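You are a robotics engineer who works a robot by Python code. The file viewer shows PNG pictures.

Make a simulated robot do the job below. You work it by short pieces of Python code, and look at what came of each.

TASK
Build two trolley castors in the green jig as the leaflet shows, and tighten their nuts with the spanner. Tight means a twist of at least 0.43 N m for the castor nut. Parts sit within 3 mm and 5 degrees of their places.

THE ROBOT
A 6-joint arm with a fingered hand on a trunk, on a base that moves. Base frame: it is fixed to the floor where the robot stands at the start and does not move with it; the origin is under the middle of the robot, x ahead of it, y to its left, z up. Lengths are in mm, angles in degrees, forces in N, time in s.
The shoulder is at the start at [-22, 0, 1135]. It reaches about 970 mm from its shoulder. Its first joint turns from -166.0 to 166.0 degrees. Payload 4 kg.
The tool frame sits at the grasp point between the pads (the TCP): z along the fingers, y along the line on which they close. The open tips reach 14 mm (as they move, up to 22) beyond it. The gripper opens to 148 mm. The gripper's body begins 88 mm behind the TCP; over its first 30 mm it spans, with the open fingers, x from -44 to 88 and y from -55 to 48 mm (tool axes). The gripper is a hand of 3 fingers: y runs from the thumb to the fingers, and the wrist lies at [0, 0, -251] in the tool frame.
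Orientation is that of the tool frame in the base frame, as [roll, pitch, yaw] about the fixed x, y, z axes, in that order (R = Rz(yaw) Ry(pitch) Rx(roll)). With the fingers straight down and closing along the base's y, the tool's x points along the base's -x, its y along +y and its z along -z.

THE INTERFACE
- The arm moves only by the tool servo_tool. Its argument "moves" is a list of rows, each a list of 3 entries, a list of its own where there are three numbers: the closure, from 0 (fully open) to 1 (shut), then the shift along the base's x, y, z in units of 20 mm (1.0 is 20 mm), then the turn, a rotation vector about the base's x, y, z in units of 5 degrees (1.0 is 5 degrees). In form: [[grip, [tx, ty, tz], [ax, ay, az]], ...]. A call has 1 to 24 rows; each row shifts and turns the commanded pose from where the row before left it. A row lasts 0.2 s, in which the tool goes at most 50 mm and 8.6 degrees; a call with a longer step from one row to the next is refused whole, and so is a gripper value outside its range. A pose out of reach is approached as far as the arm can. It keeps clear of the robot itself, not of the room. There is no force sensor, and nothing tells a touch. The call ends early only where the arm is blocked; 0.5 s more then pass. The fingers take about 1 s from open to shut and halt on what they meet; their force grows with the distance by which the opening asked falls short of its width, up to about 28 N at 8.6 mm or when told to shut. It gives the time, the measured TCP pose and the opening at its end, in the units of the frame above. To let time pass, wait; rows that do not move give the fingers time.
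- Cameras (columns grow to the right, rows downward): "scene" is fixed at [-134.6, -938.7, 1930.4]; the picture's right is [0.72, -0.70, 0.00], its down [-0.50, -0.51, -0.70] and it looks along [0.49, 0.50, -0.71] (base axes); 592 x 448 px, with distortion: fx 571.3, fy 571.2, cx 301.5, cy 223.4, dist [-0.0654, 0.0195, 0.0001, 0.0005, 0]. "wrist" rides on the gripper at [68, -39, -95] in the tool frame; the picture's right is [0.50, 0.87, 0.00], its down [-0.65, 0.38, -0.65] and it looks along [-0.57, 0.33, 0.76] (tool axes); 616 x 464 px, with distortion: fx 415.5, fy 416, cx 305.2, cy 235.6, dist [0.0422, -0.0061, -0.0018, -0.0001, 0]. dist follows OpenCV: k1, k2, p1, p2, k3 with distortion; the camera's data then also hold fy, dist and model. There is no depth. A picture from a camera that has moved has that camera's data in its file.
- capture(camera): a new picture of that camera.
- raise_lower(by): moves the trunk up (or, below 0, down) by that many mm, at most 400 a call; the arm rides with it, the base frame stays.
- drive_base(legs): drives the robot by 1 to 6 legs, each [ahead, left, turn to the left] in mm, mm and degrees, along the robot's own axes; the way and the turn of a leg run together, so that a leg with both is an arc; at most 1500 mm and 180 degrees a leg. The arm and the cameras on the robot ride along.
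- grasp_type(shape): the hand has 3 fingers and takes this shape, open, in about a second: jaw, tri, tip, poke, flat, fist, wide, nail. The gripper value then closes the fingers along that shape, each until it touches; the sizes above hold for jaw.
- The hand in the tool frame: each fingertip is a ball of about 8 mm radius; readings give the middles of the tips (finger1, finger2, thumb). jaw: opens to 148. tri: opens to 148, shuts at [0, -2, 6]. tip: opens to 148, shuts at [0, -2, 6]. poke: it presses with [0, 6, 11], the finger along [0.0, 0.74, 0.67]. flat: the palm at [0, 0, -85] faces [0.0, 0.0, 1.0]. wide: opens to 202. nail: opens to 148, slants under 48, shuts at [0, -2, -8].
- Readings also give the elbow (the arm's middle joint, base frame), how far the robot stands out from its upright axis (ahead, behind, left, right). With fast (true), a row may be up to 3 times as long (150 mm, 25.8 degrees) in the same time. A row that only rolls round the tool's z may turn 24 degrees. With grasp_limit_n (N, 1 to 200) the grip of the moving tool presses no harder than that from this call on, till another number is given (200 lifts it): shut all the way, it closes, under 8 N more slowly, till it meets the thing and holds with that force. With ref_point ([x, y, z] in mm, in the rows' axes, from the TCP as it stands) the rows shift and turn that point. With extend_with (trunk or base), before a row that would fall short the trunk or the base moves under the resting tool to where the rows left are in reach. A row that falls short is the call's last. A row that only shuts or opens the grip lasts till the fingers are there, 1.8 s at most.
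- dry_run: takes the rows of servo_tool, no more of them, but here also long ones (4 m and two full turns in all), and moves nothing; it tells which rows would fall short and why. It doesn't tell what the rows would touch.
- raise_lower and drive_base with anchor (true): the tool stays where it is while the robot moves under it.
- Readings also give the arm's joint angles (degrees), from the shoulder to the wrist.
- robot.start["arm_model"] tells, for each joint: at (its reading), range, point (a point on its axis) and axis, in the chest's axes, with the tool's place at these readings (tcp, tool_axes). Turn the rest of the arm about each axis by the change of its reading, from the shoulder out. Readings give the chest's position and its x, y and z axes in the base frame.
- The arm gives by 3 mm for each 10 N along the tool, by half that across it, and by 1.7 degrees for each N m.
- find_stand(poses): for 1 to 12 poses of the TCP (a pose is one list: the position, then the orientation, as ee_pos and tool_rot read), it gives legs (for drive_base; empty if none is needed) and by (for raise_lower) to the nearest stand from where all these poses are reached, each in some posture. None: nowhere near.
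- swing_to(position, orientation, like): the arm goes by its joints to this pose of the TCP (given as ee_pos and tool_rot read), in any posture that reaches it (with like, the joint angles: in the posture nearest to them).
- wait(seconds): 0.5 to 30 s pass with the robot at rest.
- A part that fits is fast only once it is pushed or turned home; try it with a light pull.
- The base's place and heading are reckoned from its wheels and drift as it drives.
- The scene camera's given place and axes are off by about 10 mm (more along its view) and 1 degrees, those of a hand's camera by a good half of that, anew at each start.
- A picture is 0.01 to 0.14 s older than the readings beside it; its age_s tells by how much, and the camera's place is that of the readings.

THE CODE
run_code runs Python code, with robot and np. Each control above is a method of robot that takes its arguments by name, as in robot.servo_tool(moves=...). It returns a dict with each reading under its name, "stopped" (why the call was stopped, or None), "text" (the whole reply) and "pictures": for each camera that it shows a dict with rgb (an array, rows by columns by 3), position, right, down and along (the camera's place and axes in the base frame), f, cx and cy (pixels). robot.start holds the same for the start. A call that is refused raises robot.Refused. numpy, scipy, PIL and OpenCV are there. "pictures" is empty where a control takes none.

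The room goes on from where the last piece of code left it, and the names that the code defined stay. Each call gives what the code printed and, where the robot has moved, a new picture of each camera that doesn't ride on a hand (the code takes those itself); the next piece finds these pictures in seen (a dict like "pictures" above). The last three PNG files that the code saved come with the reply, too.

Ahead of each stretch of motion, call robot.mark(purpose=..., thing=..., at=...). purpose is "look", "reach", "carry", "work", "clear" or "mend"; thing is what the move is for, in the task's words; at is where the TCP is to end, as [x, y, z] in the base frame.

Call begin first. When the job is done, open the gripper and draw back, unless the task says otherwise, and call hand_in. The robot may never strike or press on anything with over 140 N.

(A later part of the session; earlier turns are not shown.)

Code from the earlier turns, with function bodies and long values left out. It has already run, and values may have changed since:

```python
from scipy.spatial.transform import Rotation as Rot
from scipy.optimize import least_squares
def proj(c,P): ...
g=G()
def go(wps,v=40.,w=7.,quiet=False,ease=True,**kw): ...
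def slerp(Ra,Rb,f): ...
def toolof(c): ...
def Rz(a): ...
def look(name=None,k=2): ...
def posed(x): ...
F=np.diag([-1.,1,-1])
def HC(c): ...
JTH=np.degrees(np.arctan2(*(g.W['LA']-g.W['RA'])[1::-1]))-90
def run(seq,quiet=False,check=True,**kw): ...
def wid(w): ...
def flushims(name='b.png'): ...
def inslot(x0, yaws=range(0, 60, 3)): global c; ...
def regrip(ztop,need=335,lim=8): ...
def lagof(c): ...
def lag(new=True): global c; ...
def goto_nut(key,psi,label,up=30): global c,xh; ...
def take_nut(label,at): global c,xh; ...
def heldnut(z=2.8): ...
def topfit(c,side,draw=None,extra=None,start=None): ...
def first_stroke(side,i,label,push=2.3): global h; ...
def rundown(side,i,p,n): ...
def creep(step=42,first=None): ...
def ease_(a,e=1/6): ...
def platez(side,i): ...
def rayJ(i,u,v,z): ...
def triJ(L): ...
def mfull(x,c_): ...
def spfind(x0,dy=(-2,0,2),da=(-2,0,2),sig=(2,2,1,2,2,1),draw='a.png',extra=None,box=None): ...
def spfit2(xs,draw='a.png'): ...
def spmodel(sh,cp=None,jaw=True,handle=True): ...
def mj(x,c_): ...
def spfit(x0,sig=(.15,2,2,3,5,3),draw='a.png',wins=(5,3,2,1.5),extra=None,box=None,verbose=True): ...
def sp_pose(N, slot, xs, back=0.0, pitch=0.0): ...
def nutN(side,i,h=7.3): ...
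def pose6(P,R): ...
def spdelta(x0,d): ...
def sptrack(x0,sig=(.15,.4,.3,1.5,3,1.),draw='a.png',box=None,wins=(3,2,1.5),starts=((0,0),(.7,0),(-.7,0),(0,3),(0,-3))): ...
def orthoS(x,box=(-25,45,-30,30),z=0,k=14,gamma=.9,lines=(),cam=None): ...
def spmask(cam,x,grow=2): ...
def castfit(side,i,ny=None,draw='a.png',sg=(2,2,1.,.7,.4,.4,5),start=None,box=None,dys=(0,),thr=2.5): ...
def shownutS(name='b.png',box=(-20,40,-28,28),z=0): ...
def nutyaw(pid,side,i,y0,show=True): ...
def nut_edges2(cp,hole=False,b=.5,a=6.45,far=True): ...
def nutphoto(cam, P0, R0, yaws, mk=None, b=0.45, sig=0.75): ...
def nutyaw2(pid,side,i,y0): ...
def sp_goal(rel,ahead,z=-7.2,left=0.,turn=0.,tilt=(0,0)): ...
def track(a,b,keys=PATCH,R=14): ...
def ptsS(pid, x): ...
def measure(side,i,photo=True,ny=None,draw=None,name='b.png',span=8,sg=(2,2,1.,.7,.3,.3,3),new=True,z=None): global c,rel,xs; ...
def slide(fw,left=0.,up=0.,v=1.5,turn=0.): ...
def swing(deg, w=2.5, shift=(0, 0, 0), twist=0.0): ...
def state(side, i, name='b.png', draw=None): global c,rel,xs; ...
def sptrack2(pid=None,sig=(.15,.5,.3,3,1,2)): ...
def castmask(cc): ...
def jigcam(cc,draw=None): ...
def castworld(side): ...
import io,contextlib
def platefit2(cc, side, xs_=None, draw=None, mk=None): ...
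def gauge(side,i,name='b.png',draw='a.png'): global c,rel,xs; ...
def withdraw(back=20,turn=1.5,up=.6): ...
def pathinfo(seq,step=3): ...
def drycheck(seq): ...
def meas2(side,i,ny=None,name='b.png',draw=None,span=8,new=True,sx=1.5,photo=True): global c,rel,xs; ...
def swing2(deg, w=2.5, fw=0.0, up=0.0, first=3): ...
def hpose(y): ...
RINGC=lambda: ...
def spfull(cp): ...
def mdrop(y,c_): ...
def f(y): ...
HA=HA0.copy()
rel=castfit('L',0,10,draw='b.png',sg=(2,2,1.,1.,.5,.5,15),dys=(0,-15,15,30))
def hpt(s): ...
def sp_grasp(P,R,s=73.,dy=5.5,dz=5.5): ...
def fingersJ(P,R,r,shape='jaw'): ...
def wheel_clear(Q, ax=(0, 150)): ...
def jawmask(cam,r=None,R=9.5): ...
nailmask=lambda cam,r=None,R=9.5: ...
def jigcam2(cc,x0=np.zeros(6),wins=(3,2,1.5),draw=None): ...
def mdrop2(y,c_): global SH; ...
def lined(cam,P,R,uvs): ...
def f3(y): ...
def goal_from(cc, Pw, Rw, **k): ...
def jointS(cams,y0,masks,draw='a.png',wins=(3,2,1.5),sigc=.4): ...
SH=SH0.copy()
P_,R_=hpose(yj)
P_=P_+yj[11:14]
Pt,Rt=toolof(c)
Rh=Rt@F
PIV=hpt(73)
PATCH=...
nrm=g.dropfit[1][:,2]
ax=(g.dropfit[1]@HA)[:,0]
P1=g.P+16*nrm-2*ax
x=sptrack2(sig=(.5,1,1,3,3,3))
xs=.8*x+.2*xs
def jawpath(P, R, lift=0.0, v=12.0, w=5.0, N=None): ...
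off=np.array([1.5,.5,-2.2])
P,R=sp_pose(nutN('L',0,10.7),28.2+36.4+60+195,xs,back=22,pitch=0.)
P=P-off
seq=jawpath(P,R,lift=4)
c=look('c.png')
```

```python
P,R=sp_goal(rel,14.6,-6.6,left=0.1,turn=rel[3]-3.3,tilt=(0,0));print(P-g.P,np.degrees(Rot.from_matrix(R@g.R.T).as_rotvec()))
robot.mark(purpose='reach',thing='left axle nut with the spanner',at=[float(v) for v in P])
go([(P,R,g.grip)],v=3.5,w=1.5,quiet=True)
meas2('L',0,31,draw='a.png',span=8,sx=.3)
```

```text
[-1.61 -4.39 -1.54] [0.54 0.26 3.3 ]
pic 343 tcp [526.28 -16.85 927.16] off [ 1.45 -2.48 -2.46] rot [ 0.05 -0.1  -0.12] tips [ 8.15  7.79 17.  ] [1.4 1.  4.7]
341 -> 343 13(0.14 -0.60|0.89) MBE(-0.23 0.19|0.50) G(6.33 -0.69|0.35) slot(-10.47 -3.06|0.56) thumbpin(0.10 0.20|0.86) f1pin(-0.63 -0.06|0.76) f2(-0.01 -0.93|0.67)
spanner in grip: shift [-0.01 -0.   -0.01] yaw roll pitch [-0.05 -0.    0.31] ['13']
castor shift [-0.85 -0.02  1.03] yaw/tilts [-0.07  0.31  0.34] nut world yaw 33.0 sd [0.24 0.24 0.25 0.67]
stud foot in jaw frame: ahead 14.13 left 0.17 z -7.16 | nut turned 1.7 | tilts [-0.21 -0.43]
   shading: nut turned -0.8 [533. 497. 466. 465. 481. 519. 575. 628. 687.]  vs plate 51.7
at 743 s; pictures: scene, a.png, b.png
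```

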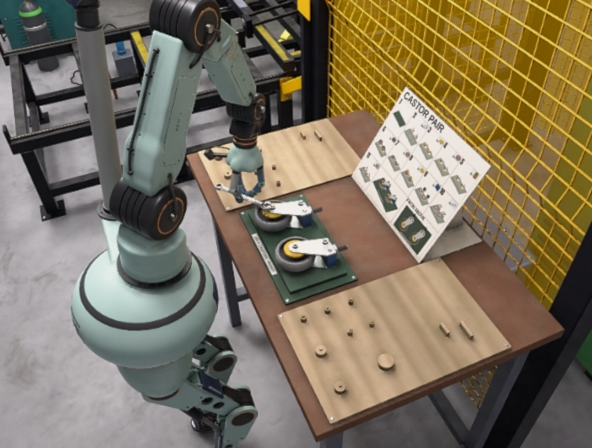

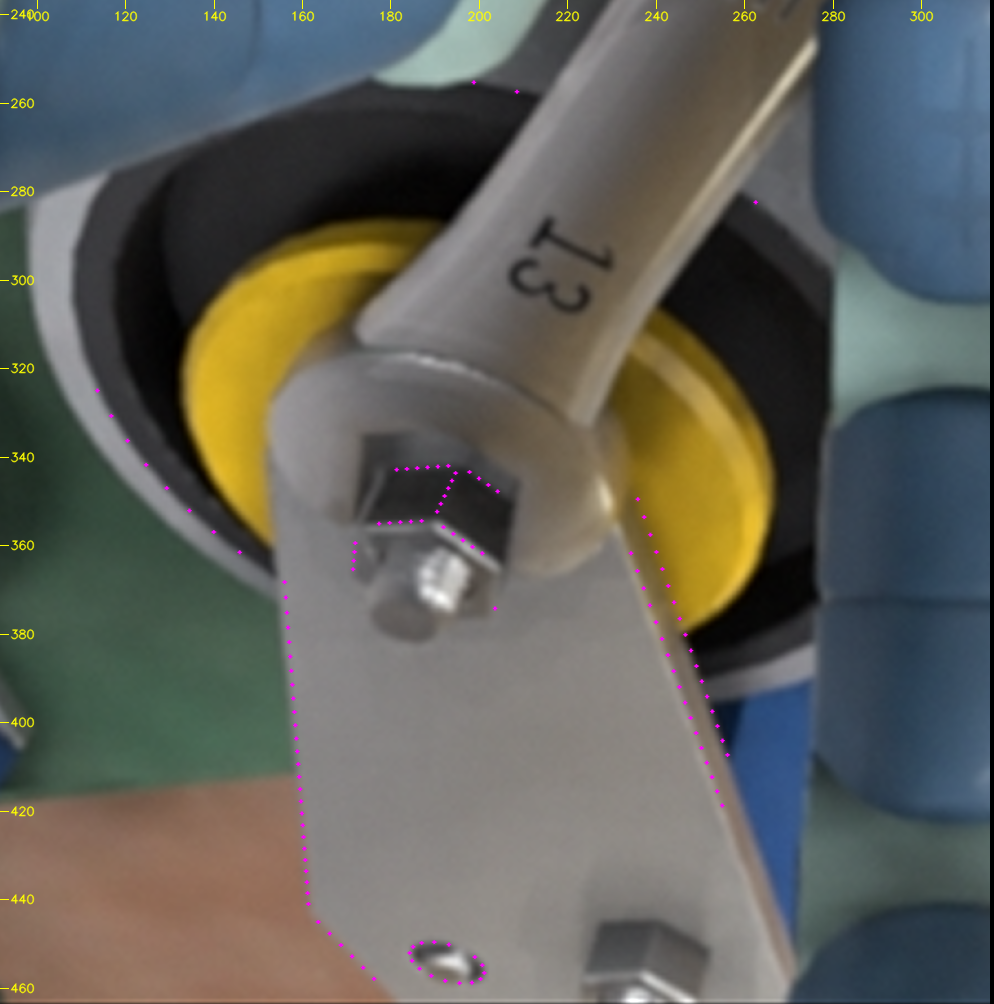

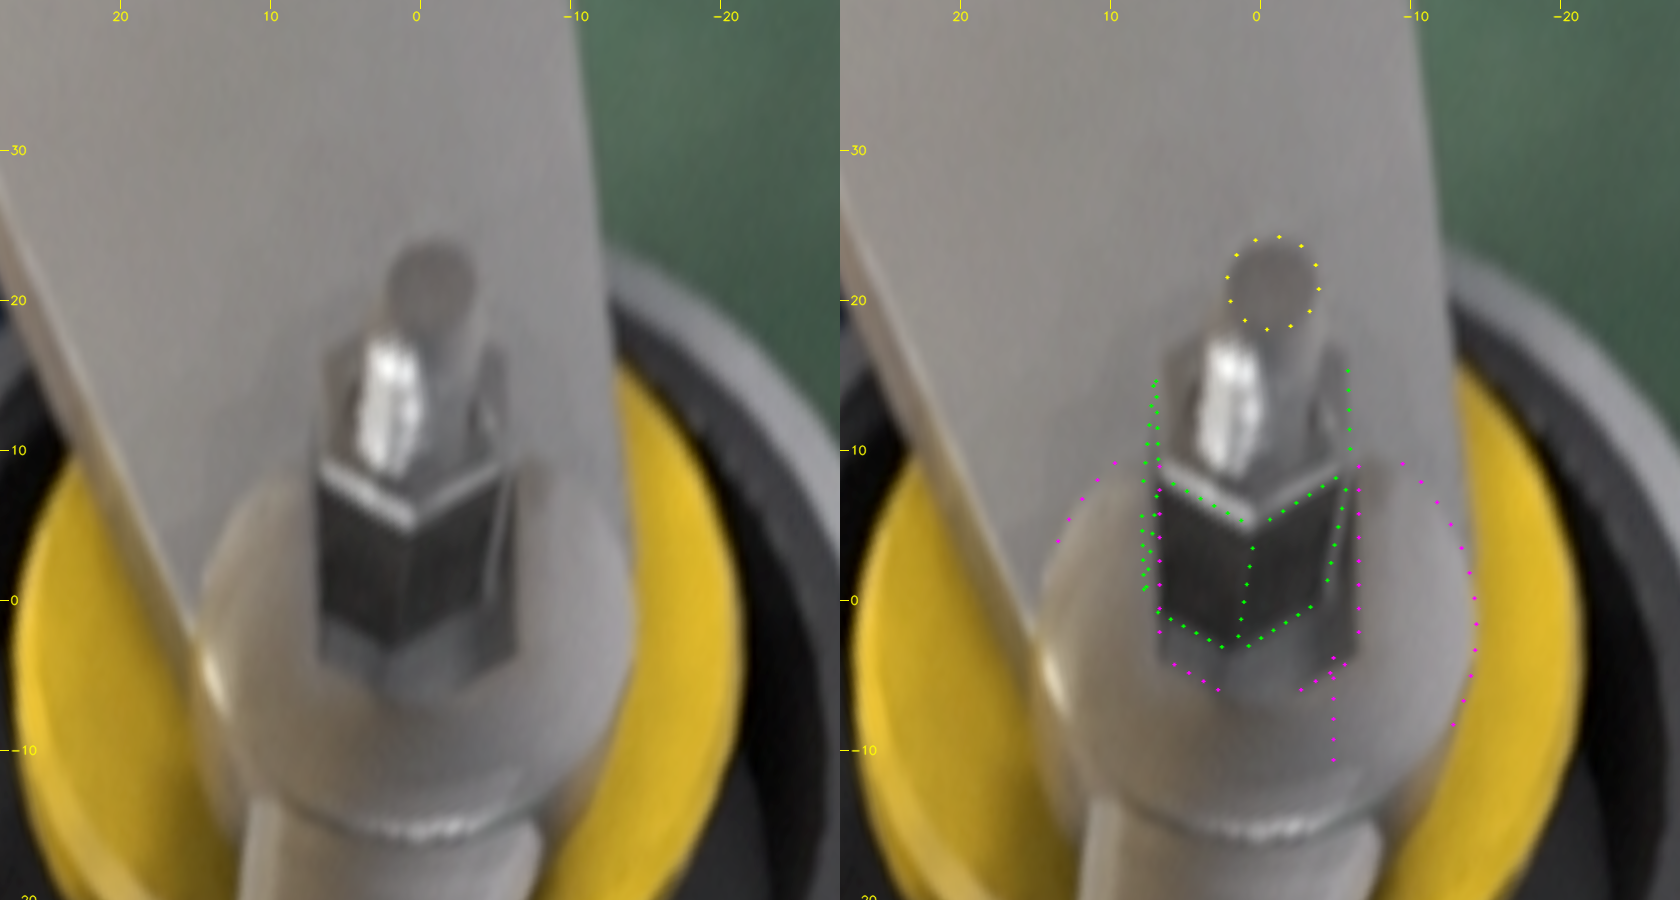

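```python
def slide(fw,left=0.,up=0.,v=1.5,turn=0.):
    Ps,Rs=posed(xs);Rw=g.R@F@Rs;d=Rw@[fw,left,0];d[2]=up;J=g.P+g.R@F@(Ps+Rs@[rel[0],0,0]);Q=Rz(turn)
    return go([(J+d+Q@(g.P-J),Q@g.R,g.grip)],v=v,w=2.5,ease=False,quiet=True)
robot.mark(purpose='work',thing='spanner onto the left axle nut',at=[float(v) for v in g.P+13*(g.R@F@posed(xs)[1])[:,0]])
slide(6.5,.15,-.6)
meas2('L',0,31,span=8,sx=.5)
```

```text
pic 344 tcp [528.08 -20.17 927.33] off [-0.27 -0.33 -1.68] rot [ 0.02 -0.16 -0.21] tips [ 8.15  7.79 17.  ] [1.4 1.  4.7]
341 -> 344 13(0.05 -0.60|0.89) MBE(-0.23 0.13|0.48) G(11.69 -13.94|0.34) slot(-10.82 -2.67|0.61) thumbpin(0.11 0.20|0.86) f1pin(-0.62 0.00|0.76) f2(-0.12 -1.17|0.77)
spanner in grip: shift [-0.02 -0.   -0.01] yaw roll pitch [-0.08 -0.    0.28] ['13']
castor shift [-3.03  0.96  3.14] yaw/tilts [-0.17  0.23  0.27] nut world yaw 26.4 sd [0.3  0.28 0.29 0.8 ]
stud foot in jaw frame: ahead 8.06 left -0.02 z -5.44 | nut turned -4.8 | tilts [-0.25 -0.45]
   shading: nut turned -0.4 [677. 628. 569. 504. 452. 408. 387. 396. 430.]  vs plate 52.1
at 745 s; pictures: scene, b.png
```

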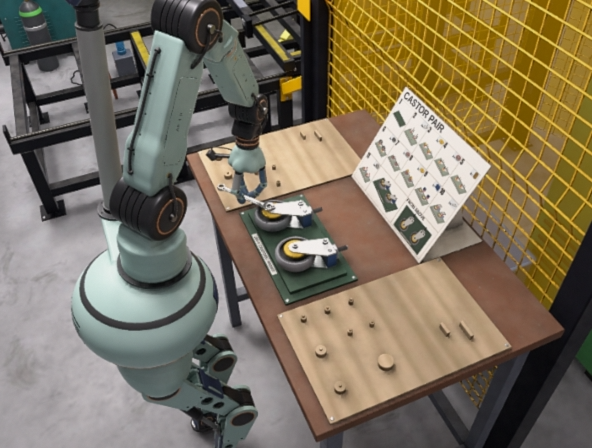

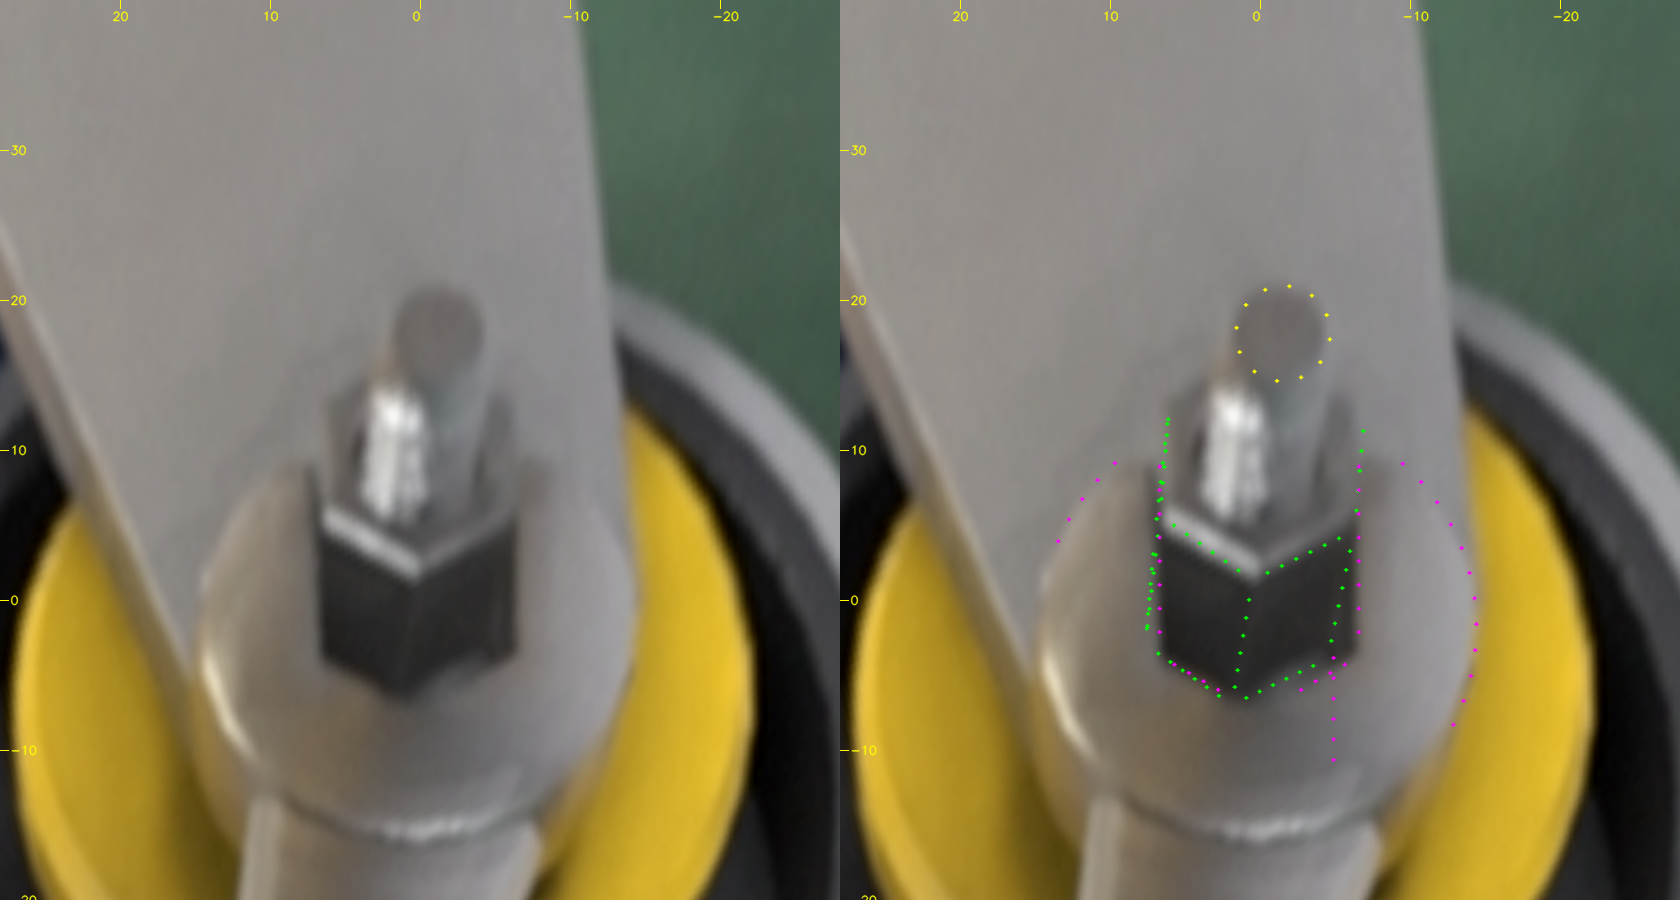

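```python
slide(7.8,0,-.5,v=2)
meas2('L',0,31,sx=.5,photo=False)
```

```text
pic 345 tcp [533.77 -26.46 926.38] off [ 1.36  0.03 -2.13] rot [-0.   -0.06 -0.15] tips [ 8.15  7.79 17.  ] [1.4 1.  4.7]
341 -> 345 13(-0.11 -0.29|0.89) MBE(-0.04 -0.20|0.52) G(7.14 -1.44|0.31) slot(-5.17 1.19|0.57) thumbpin(0.09 0.19|0.87) f1pin(-0.57 -0.16|0.76) f2(-0.10 -1.24|0.78)
spanner in grip: shift [-0.01 -0.   -0.  ] yaw roll pitch [-0.09 -0.    0.1 ] ['13']
castor shift [-2.39  1.94  2.47] yaw/tilts [0.33 0.15 0.01] nut world yaw 29.9 sd [0.21 0.26 0.3  1.76]
stud foot in jaw frame: ahead -0.41 left -0.52 z -5.50 | nut turned -1.3 | tilts [-0.02 -0.56]
at 746 s; pictures: scene, b.png
```

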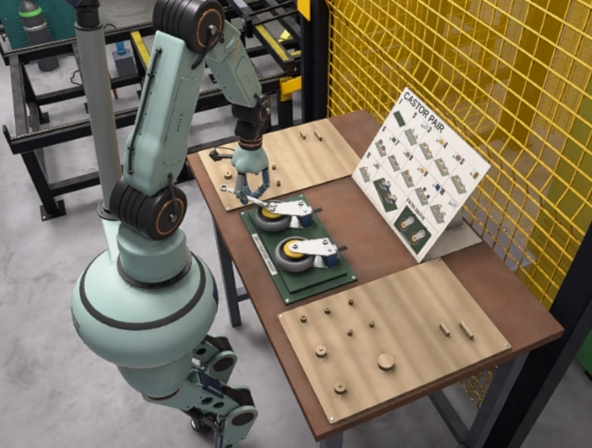

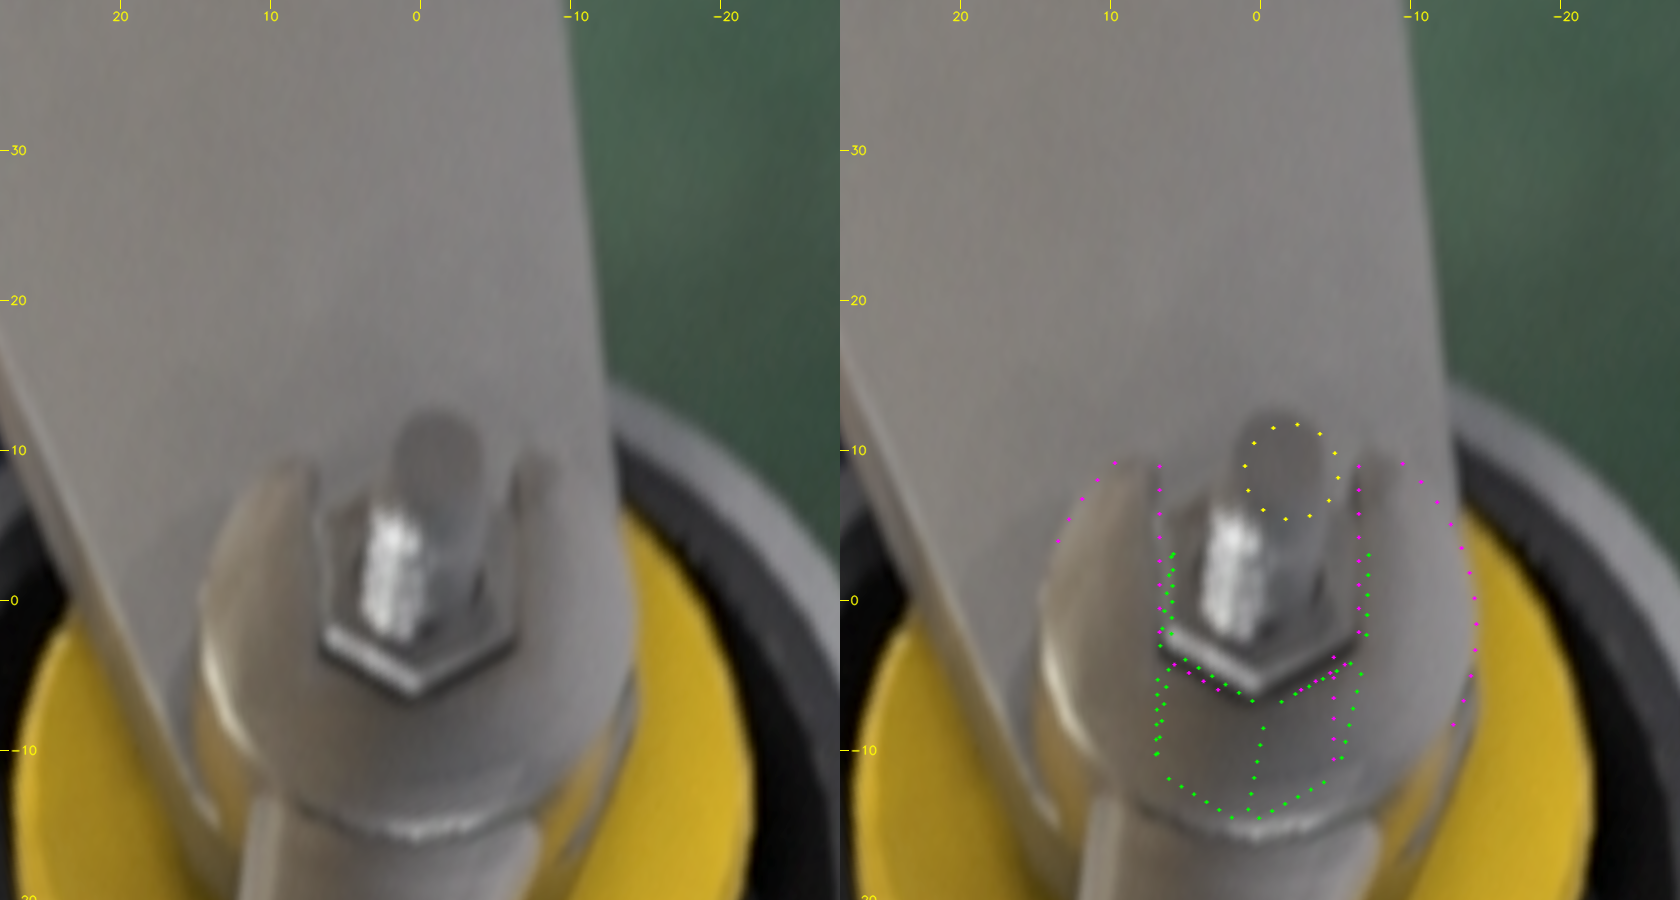

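```python
def setref():
    g.ref=(c['id'],xs.copy(),ptsS(c['id'],xs));g.dguess=np.zeros(6)
def setpiv(ahead=.8):
    Ps,Rs=posed(xs);g.piv=g.P+g.R@F@(Ps+Rs@[ahead,0,-5.7]);g.swung=0.;g.off0=g.off.copy()
def swing2(deg,w=2.5,fw=0.,up=0.,first=3,left=0.):
    n=max(1,int(np.ceil(abs(deg)/w)));seq=[];Rw=g.R@F@posed(xs)[1];f_=Rw[:,0]*[1,1,0];l_=Rw[:,1]*[1,1,0]
    for k in range(1,n+1):
        Q=Rz(-deg*k/n);a=min(1,k/min(first,n));seq.append((g.piv+Q@(g.P+a*(fw*f_+left*l_+[0,0,up])-g.piv),Q@g.R,g.grip))
    g.swung+=deg;return run(seq,quiet=True)
def gauge2(side,i,name='b.png',draw='a.png'):
    global c,xs,rel
    c=look();e0=g.off.copy();c=jigcam2(c,wins=(5,3,2,1.5)) if True else c
    t=track(g.ref[0],c['id'],['13','MBE','G','thumbpin','f1pin','f2'],R=20)
    r,x0,Q=g.ref;cam=HC(c);K=[k for k in ('13','MBE','G') if t[k][2]>.6];sig=np.array([.4,1.,.3,3,1,1.])
    def f(d):
        P,R=spdelta(x0,d);return np.r_[np.concatenate([(proj(cam,(P+R@Q[k])[None])[0]-PATCH[k][:2]-t[k][:2])/.12 for k in K]+[[]]),d/sig]
    d=least_squares(f,np.zeros(6),loss='soft_l1').x;x=pose6(*spdelta(x0,d))
    with contextlib.redirect_stdout(io.StringIO()): xe=sptrack(x,sig=(.2,.6,.2,1.2,.7,.5),draw=draw,wins=(3,2,1.5),starts=((0,0),))
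    xs=.5*(x+xe);P0,R0=posed(x0);P,R=posed(xs);Rh=R0@HA;dd=np.r_[Rh.T@(P+R@PIV-P0-R0@PIV),np.degrees(Rot.from_matrix(Rh.T@R@HA).as_rotvec())[[2,0,1]]]
    Pt,Rt=toolof(c);Rw=Rt@F@R;sl=np.degrees(np.arctan2(Rw[1,0],Rw[0,0]))
    with contextlib.redirect_stdout(io.StringIO()): rel=castfit(side,i,(sl+30)%60,sg=(2,2,1.,2,.5,.5,2),draw=None)
    shownutS(name);Sj,Rj=castworld(side);e=Pt-g.P;hx=Rw@HA;e2=np.array(g.last['ee_pos'])-g.P;lagj=-(e-[.9,1.3,0])@hx[:,1];lagr=-(.5*(e0-[.63,.7,0])+.5*(e2-[-1.3,.7,0]))@hx[:,1]
    print('   in grip: patches',d,K,'mean with edges',dd);print('   nut in jaw',rel[:3],'nut J',Sj,'castor rot',np.degrees(Rot.from_matrix(Rj).as_rotvec()))
    print('>> swung %.1f jaw azimuth %.1f | thumb %.1f px | hand lag jig %.2f readings %.2f up %.2f'%(g.swung,(sl-JTH)%360,t['thumbpin'][0],lagj,lagr,e[2]),g.last['joint angles']);g.hist.append((side,i,g.swung,(sl-JTH)%360,lagj,lagr,*t['thumbpin'][:2],*dd))
setref();setpiv(.8);Rw=toolof(c)[1]@F@posed(xs)[1];print('start azimuth',(np.degrees(np.arctan2(Rw[1,0],Rw[0,0]))-JTH)%360)
robot.mark(purpose='work',thing='tighten the left axle nut',at=[float(v) for v in g.piv+Rz(-80)@(g.P-g.piv)])
swing2(20,w=2.5)
gauge2('L',0)
```

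```text
start azimuth 322.6643958106396
pic 346 tcp [550.47 -27.34 925.56] off [-7.48 -2.06 -2.95] rot [-0.13  0.56  0.11] tips [ 5.7   4.94 21.3 ] [ 0.3 -1.4  7.1]
efit n 28 med 0.21 in 0.79 x [-0.43  1.08  1.56 -0.06  0.09 -0.2 ] sd [0.54 0.26 0.54 0.12 0.16 0.11]
345 -> 346 13(15.09 0.86|0.49) MBE(-12.64 -15.60|0.41) G(-8.02 9.05|0.30) thumbpin(-15.45 -10.74|0.95) f1pin(-14.58 -10.71|0.78) f2(-8.59 -5.12|0.75)
   in grip: patches [0. 0. 0. 0. 0. 0.] [] mean with edges [-0.05  0.05  0.01  0.15 -0.26  0.11]
   nut in jaw [ 3.53 10.1  -7.47] nut J [  0.14 150.58  51.77] castor rot [-1.2  -0.16 -0.52]
>> swung 20.0 jaw azimuth 302.9 | thumb -15.4 px | hand lag jig 8.93 readings 8.42 up -1.34 [-31.1, 17.9, 0.0, 128.8, -2.4, 38.8, 15.9]
at 748 s; pictures: scene, a.png, b.png
```

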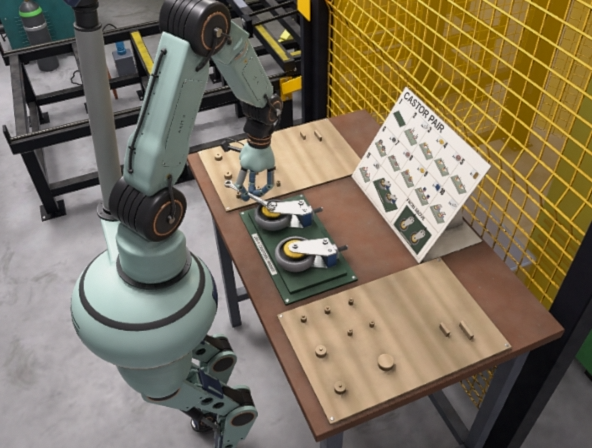

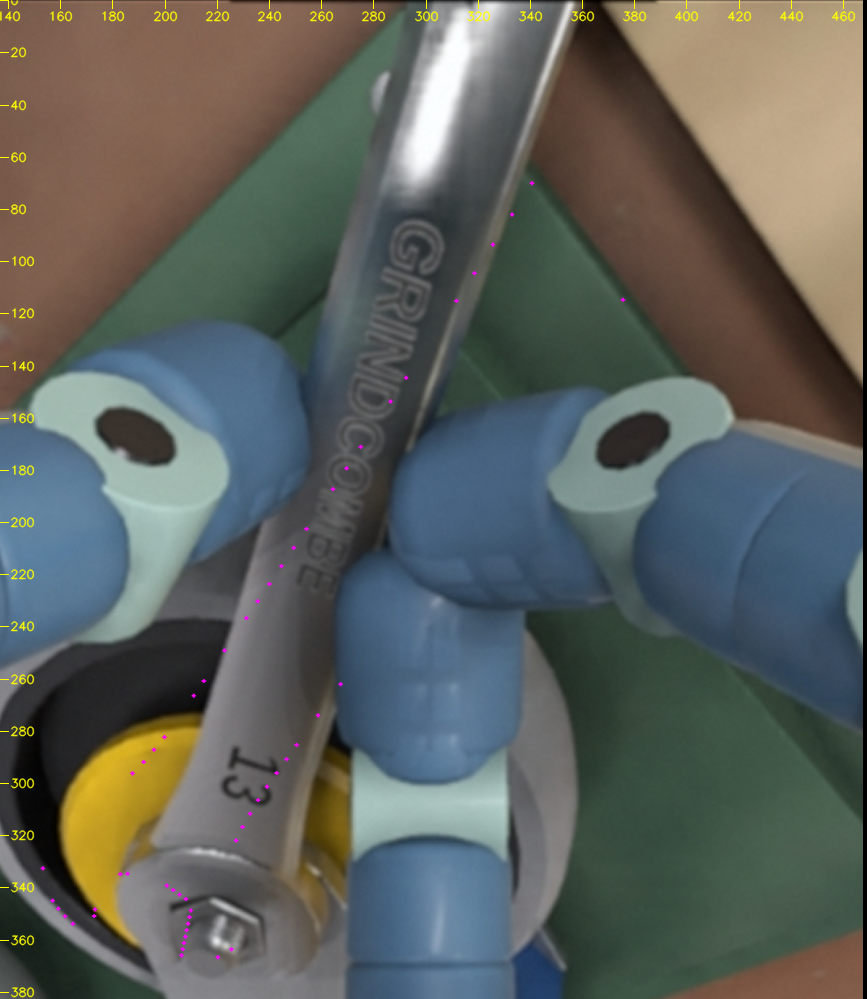

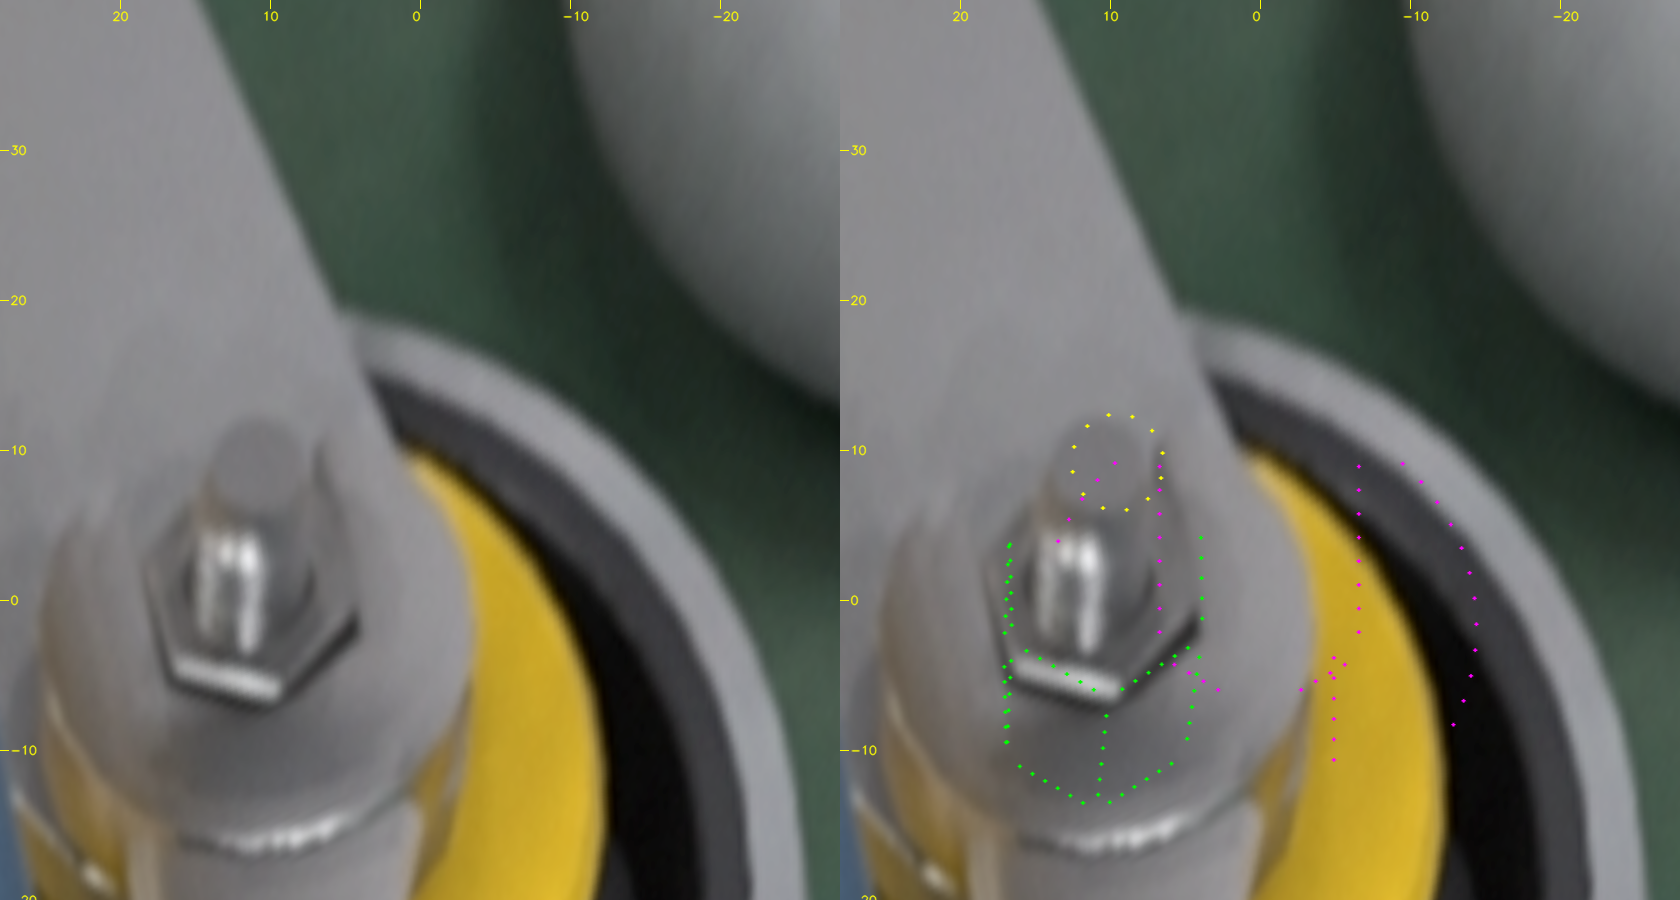

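```python
print(g.last['fingertips'],g.last['width'])
x0=g.ref[1];best=None
for da in (9,11,13):
    with contextlib.redirect_stdout(io.StringIO()): x=sptrack(pose6(*spdelta(x0,[0,-4,-.5,da,0,0])),sig=(.7,2.,1.,3,2,2),draw=None,wins=(8,5,3,2,1.5),starts=((0,0),))
    if best is None or g.score>best[0]: best=(g.score,x)
xs=sptrack(best[1],sig=(.5,1.,.7,2,2,1.5),draw='a.png',wins=(2,1.5),starts=((0,0),))
Rw=toolof(c)[1]@F@posed(xs)[1];sl=np.degrees(np.arctan2(Rw[1,0],Rw[0,0]));print('jaw azimuth',(sl-JTH)%360,'(start 322.7)')
rel=castfit('L',0,(sl+30)%60,sg=(2,2,1.,2,.7,.7,2),draw='c.png');shownutS('b.png')
```

```text
[[5.7, 0.2, 0.3], [-4.6, 1.8, -1.4], [-0.4, -21.3, 7.1]] 20.9
spanner vs first hold: shift [ 0.97 -5.91 -2.52] yaw roll pitch [12.88  0.1  -1.15] score 533
jaw azimuth 315.69723351733643 (start 322.7)
castor shift [ 0.52 -1.28  0.34] yaw/tilts [-0.   -0.98 -0.79] nut world yaw 24.4 sd [0.09 0.3  0.27 1.51]
stud foot in jaw frame: ahead 3.04 left -1.89 z -7.78 | nut turned 0.1 | tilts [ 0.7  -0.82]
at 748 s; pictures: a.png, c.png, b.png
```

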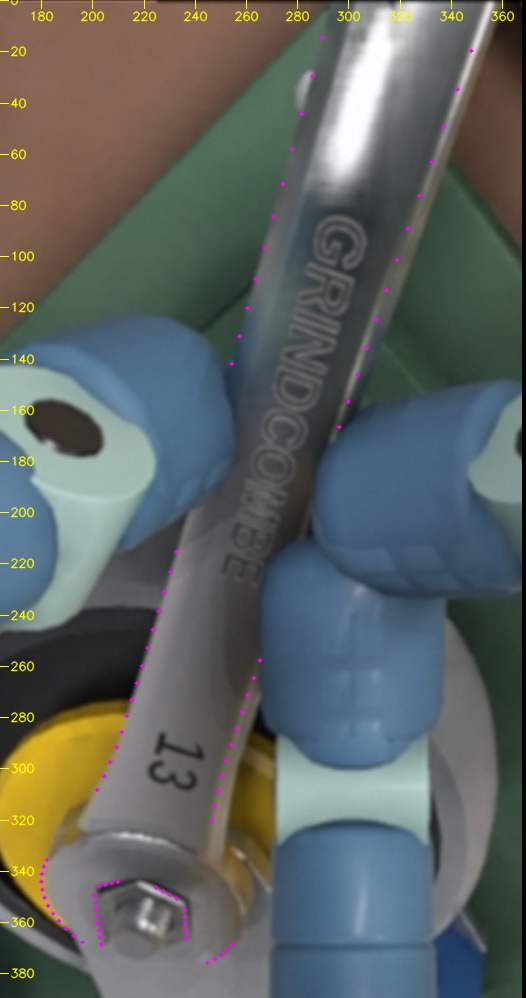

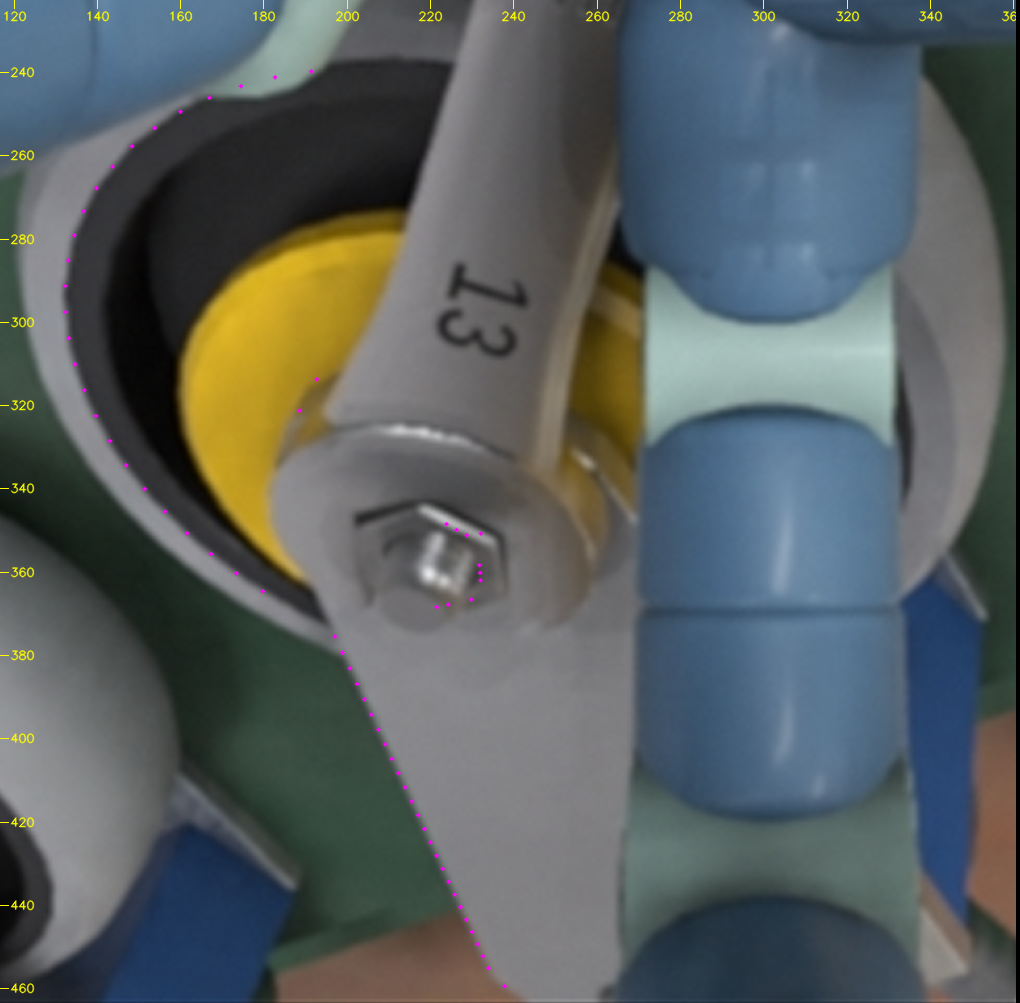

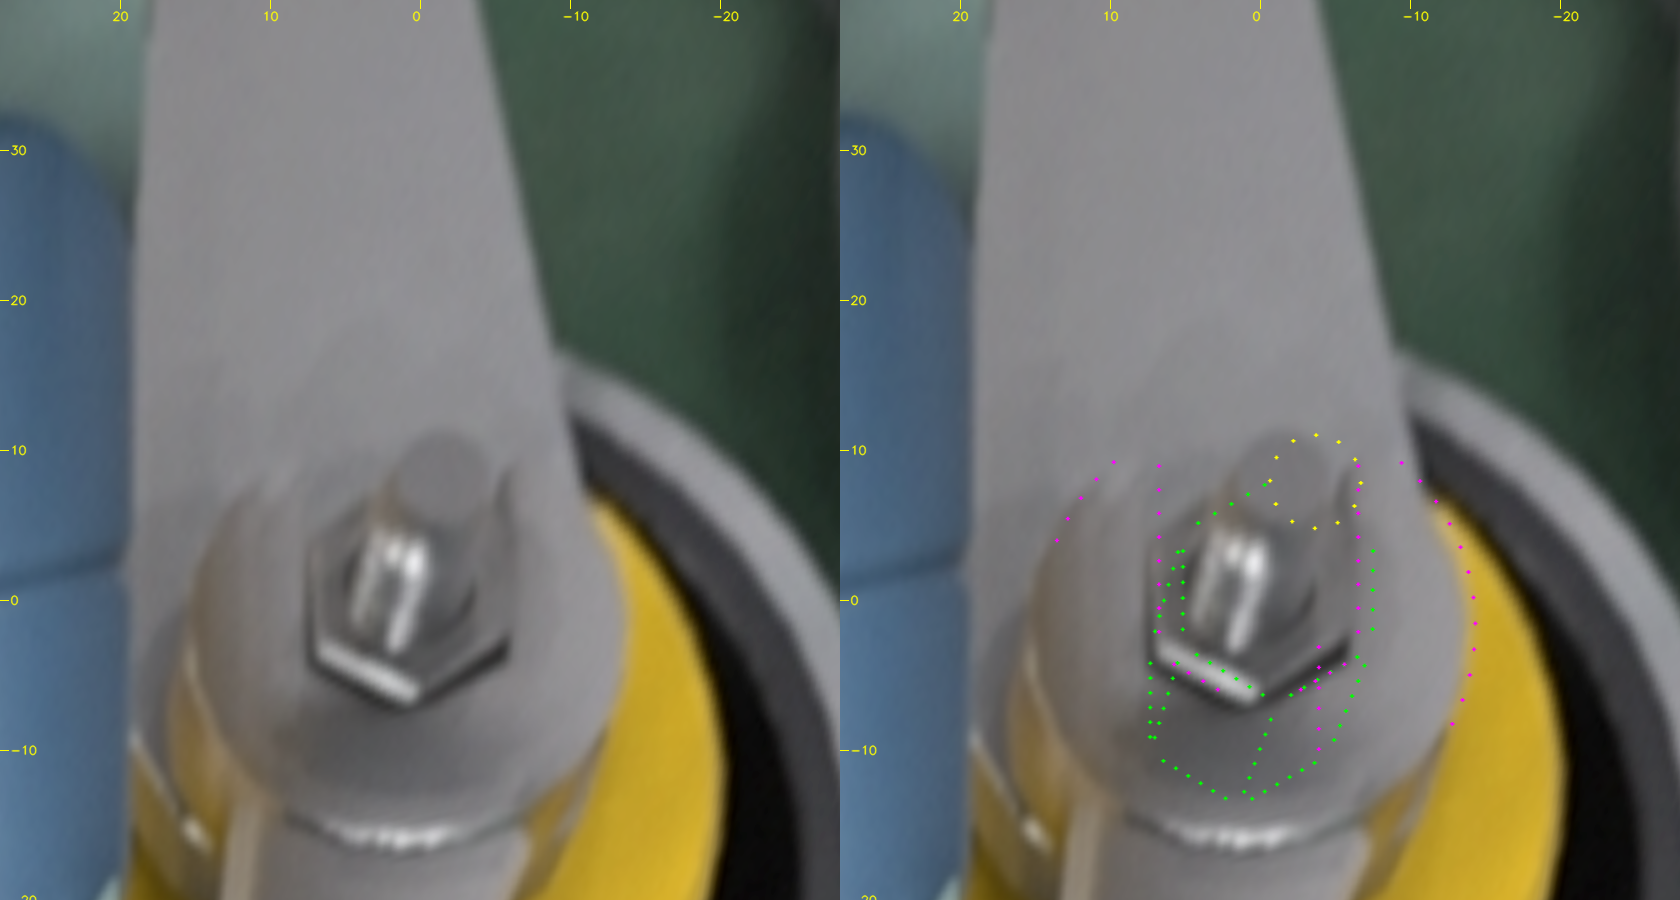

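```python
robot.mark(purpose='clear',thing='ease the spanner on the left axle nut',at=[float(v) for v in g.piv+Rz(14)@(g.P-g.piv)])
swing2(-14,w=2.5)
c=look('c.png');print(g.last['fingertips'],g.last['width']);t=track(345,c['id'],R=20)
best=None
for da,dy in ((0,0),(2,-1),(4,-2),(2,-3),(-1,-2)):
    with contextlib.redirect_stdout(io.StringIO()): x=sptrack(pose6(*spdelta(x0,[0,dy,-.5,da,0,0])),sig=(.7,2.,1.,3,3,2),draw=None,wins=(6,4,3,2,1.5),starts=((0,0),))
    if best is None or g.score>best[0]: best=(g.score,x)
xs=sptrack(best[1],sig=(.5,1.,.7,2,2,1.5),draw='a.png',wins=(2,1.5),starts=((0,0),))
Rw=toolof(c)[1]@F@posed(xs)[1];sl=np.degrees(np.arctan2(Rw[1,0],Rw[0,0]));print('jaw azimuth',(sl-JTH)%360,'(start 322.7)')
rel=castfit('L',0,(sl+30)%60,sg=(2,2,1.,2,.7,.7,2),draw=None);shownutS('b.png')
```

```text
pic 347 tcp [540.59 -26.19 926.32] off [ 0.59 -1.   -2.19] rot [-0.16 -0.01 -0.39] tips [ 6.86  6.39 12.11] [1.5 1.  1.9]
[[5.0, 4.7, 1.5], [-4.1, 4.9, 1.0], [-0.5, -12.1, 1.9]] 19.7
345 -> 347 13(6.40 -7.80|0.75) MBE(-16.69 12.48|0.32) G(-9.06 -2.09|0.35) slot(6.97 -0.87|0.93) thumbpin(17.35 11.86|0.97) f1pin(-6.08 -1.21|0.96) f2(-1.99 -2.54|0.94)
spanner vs first hold: shift [ 0.72 -1.13 -3.65] yaw roll pitch [ 2.14  4.21 -1.4 ] score 497
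jaw azimuth 318.56573766567163 (start 322.7)
castor shift [-1.07  2.47  2.06] yaw/tilts [-0.59 -0.33  0.79] nut world yaw 26.4 sd [0.3  0.44 0.43 2.  ]
stud foot in jaw frame: ahead -1.29 left 0.56 z -4.61 | nut turned -0.8 | tilts [-4.4   2.49]
at 749 s; pictures: scene, c.png, a.png, b.png
```

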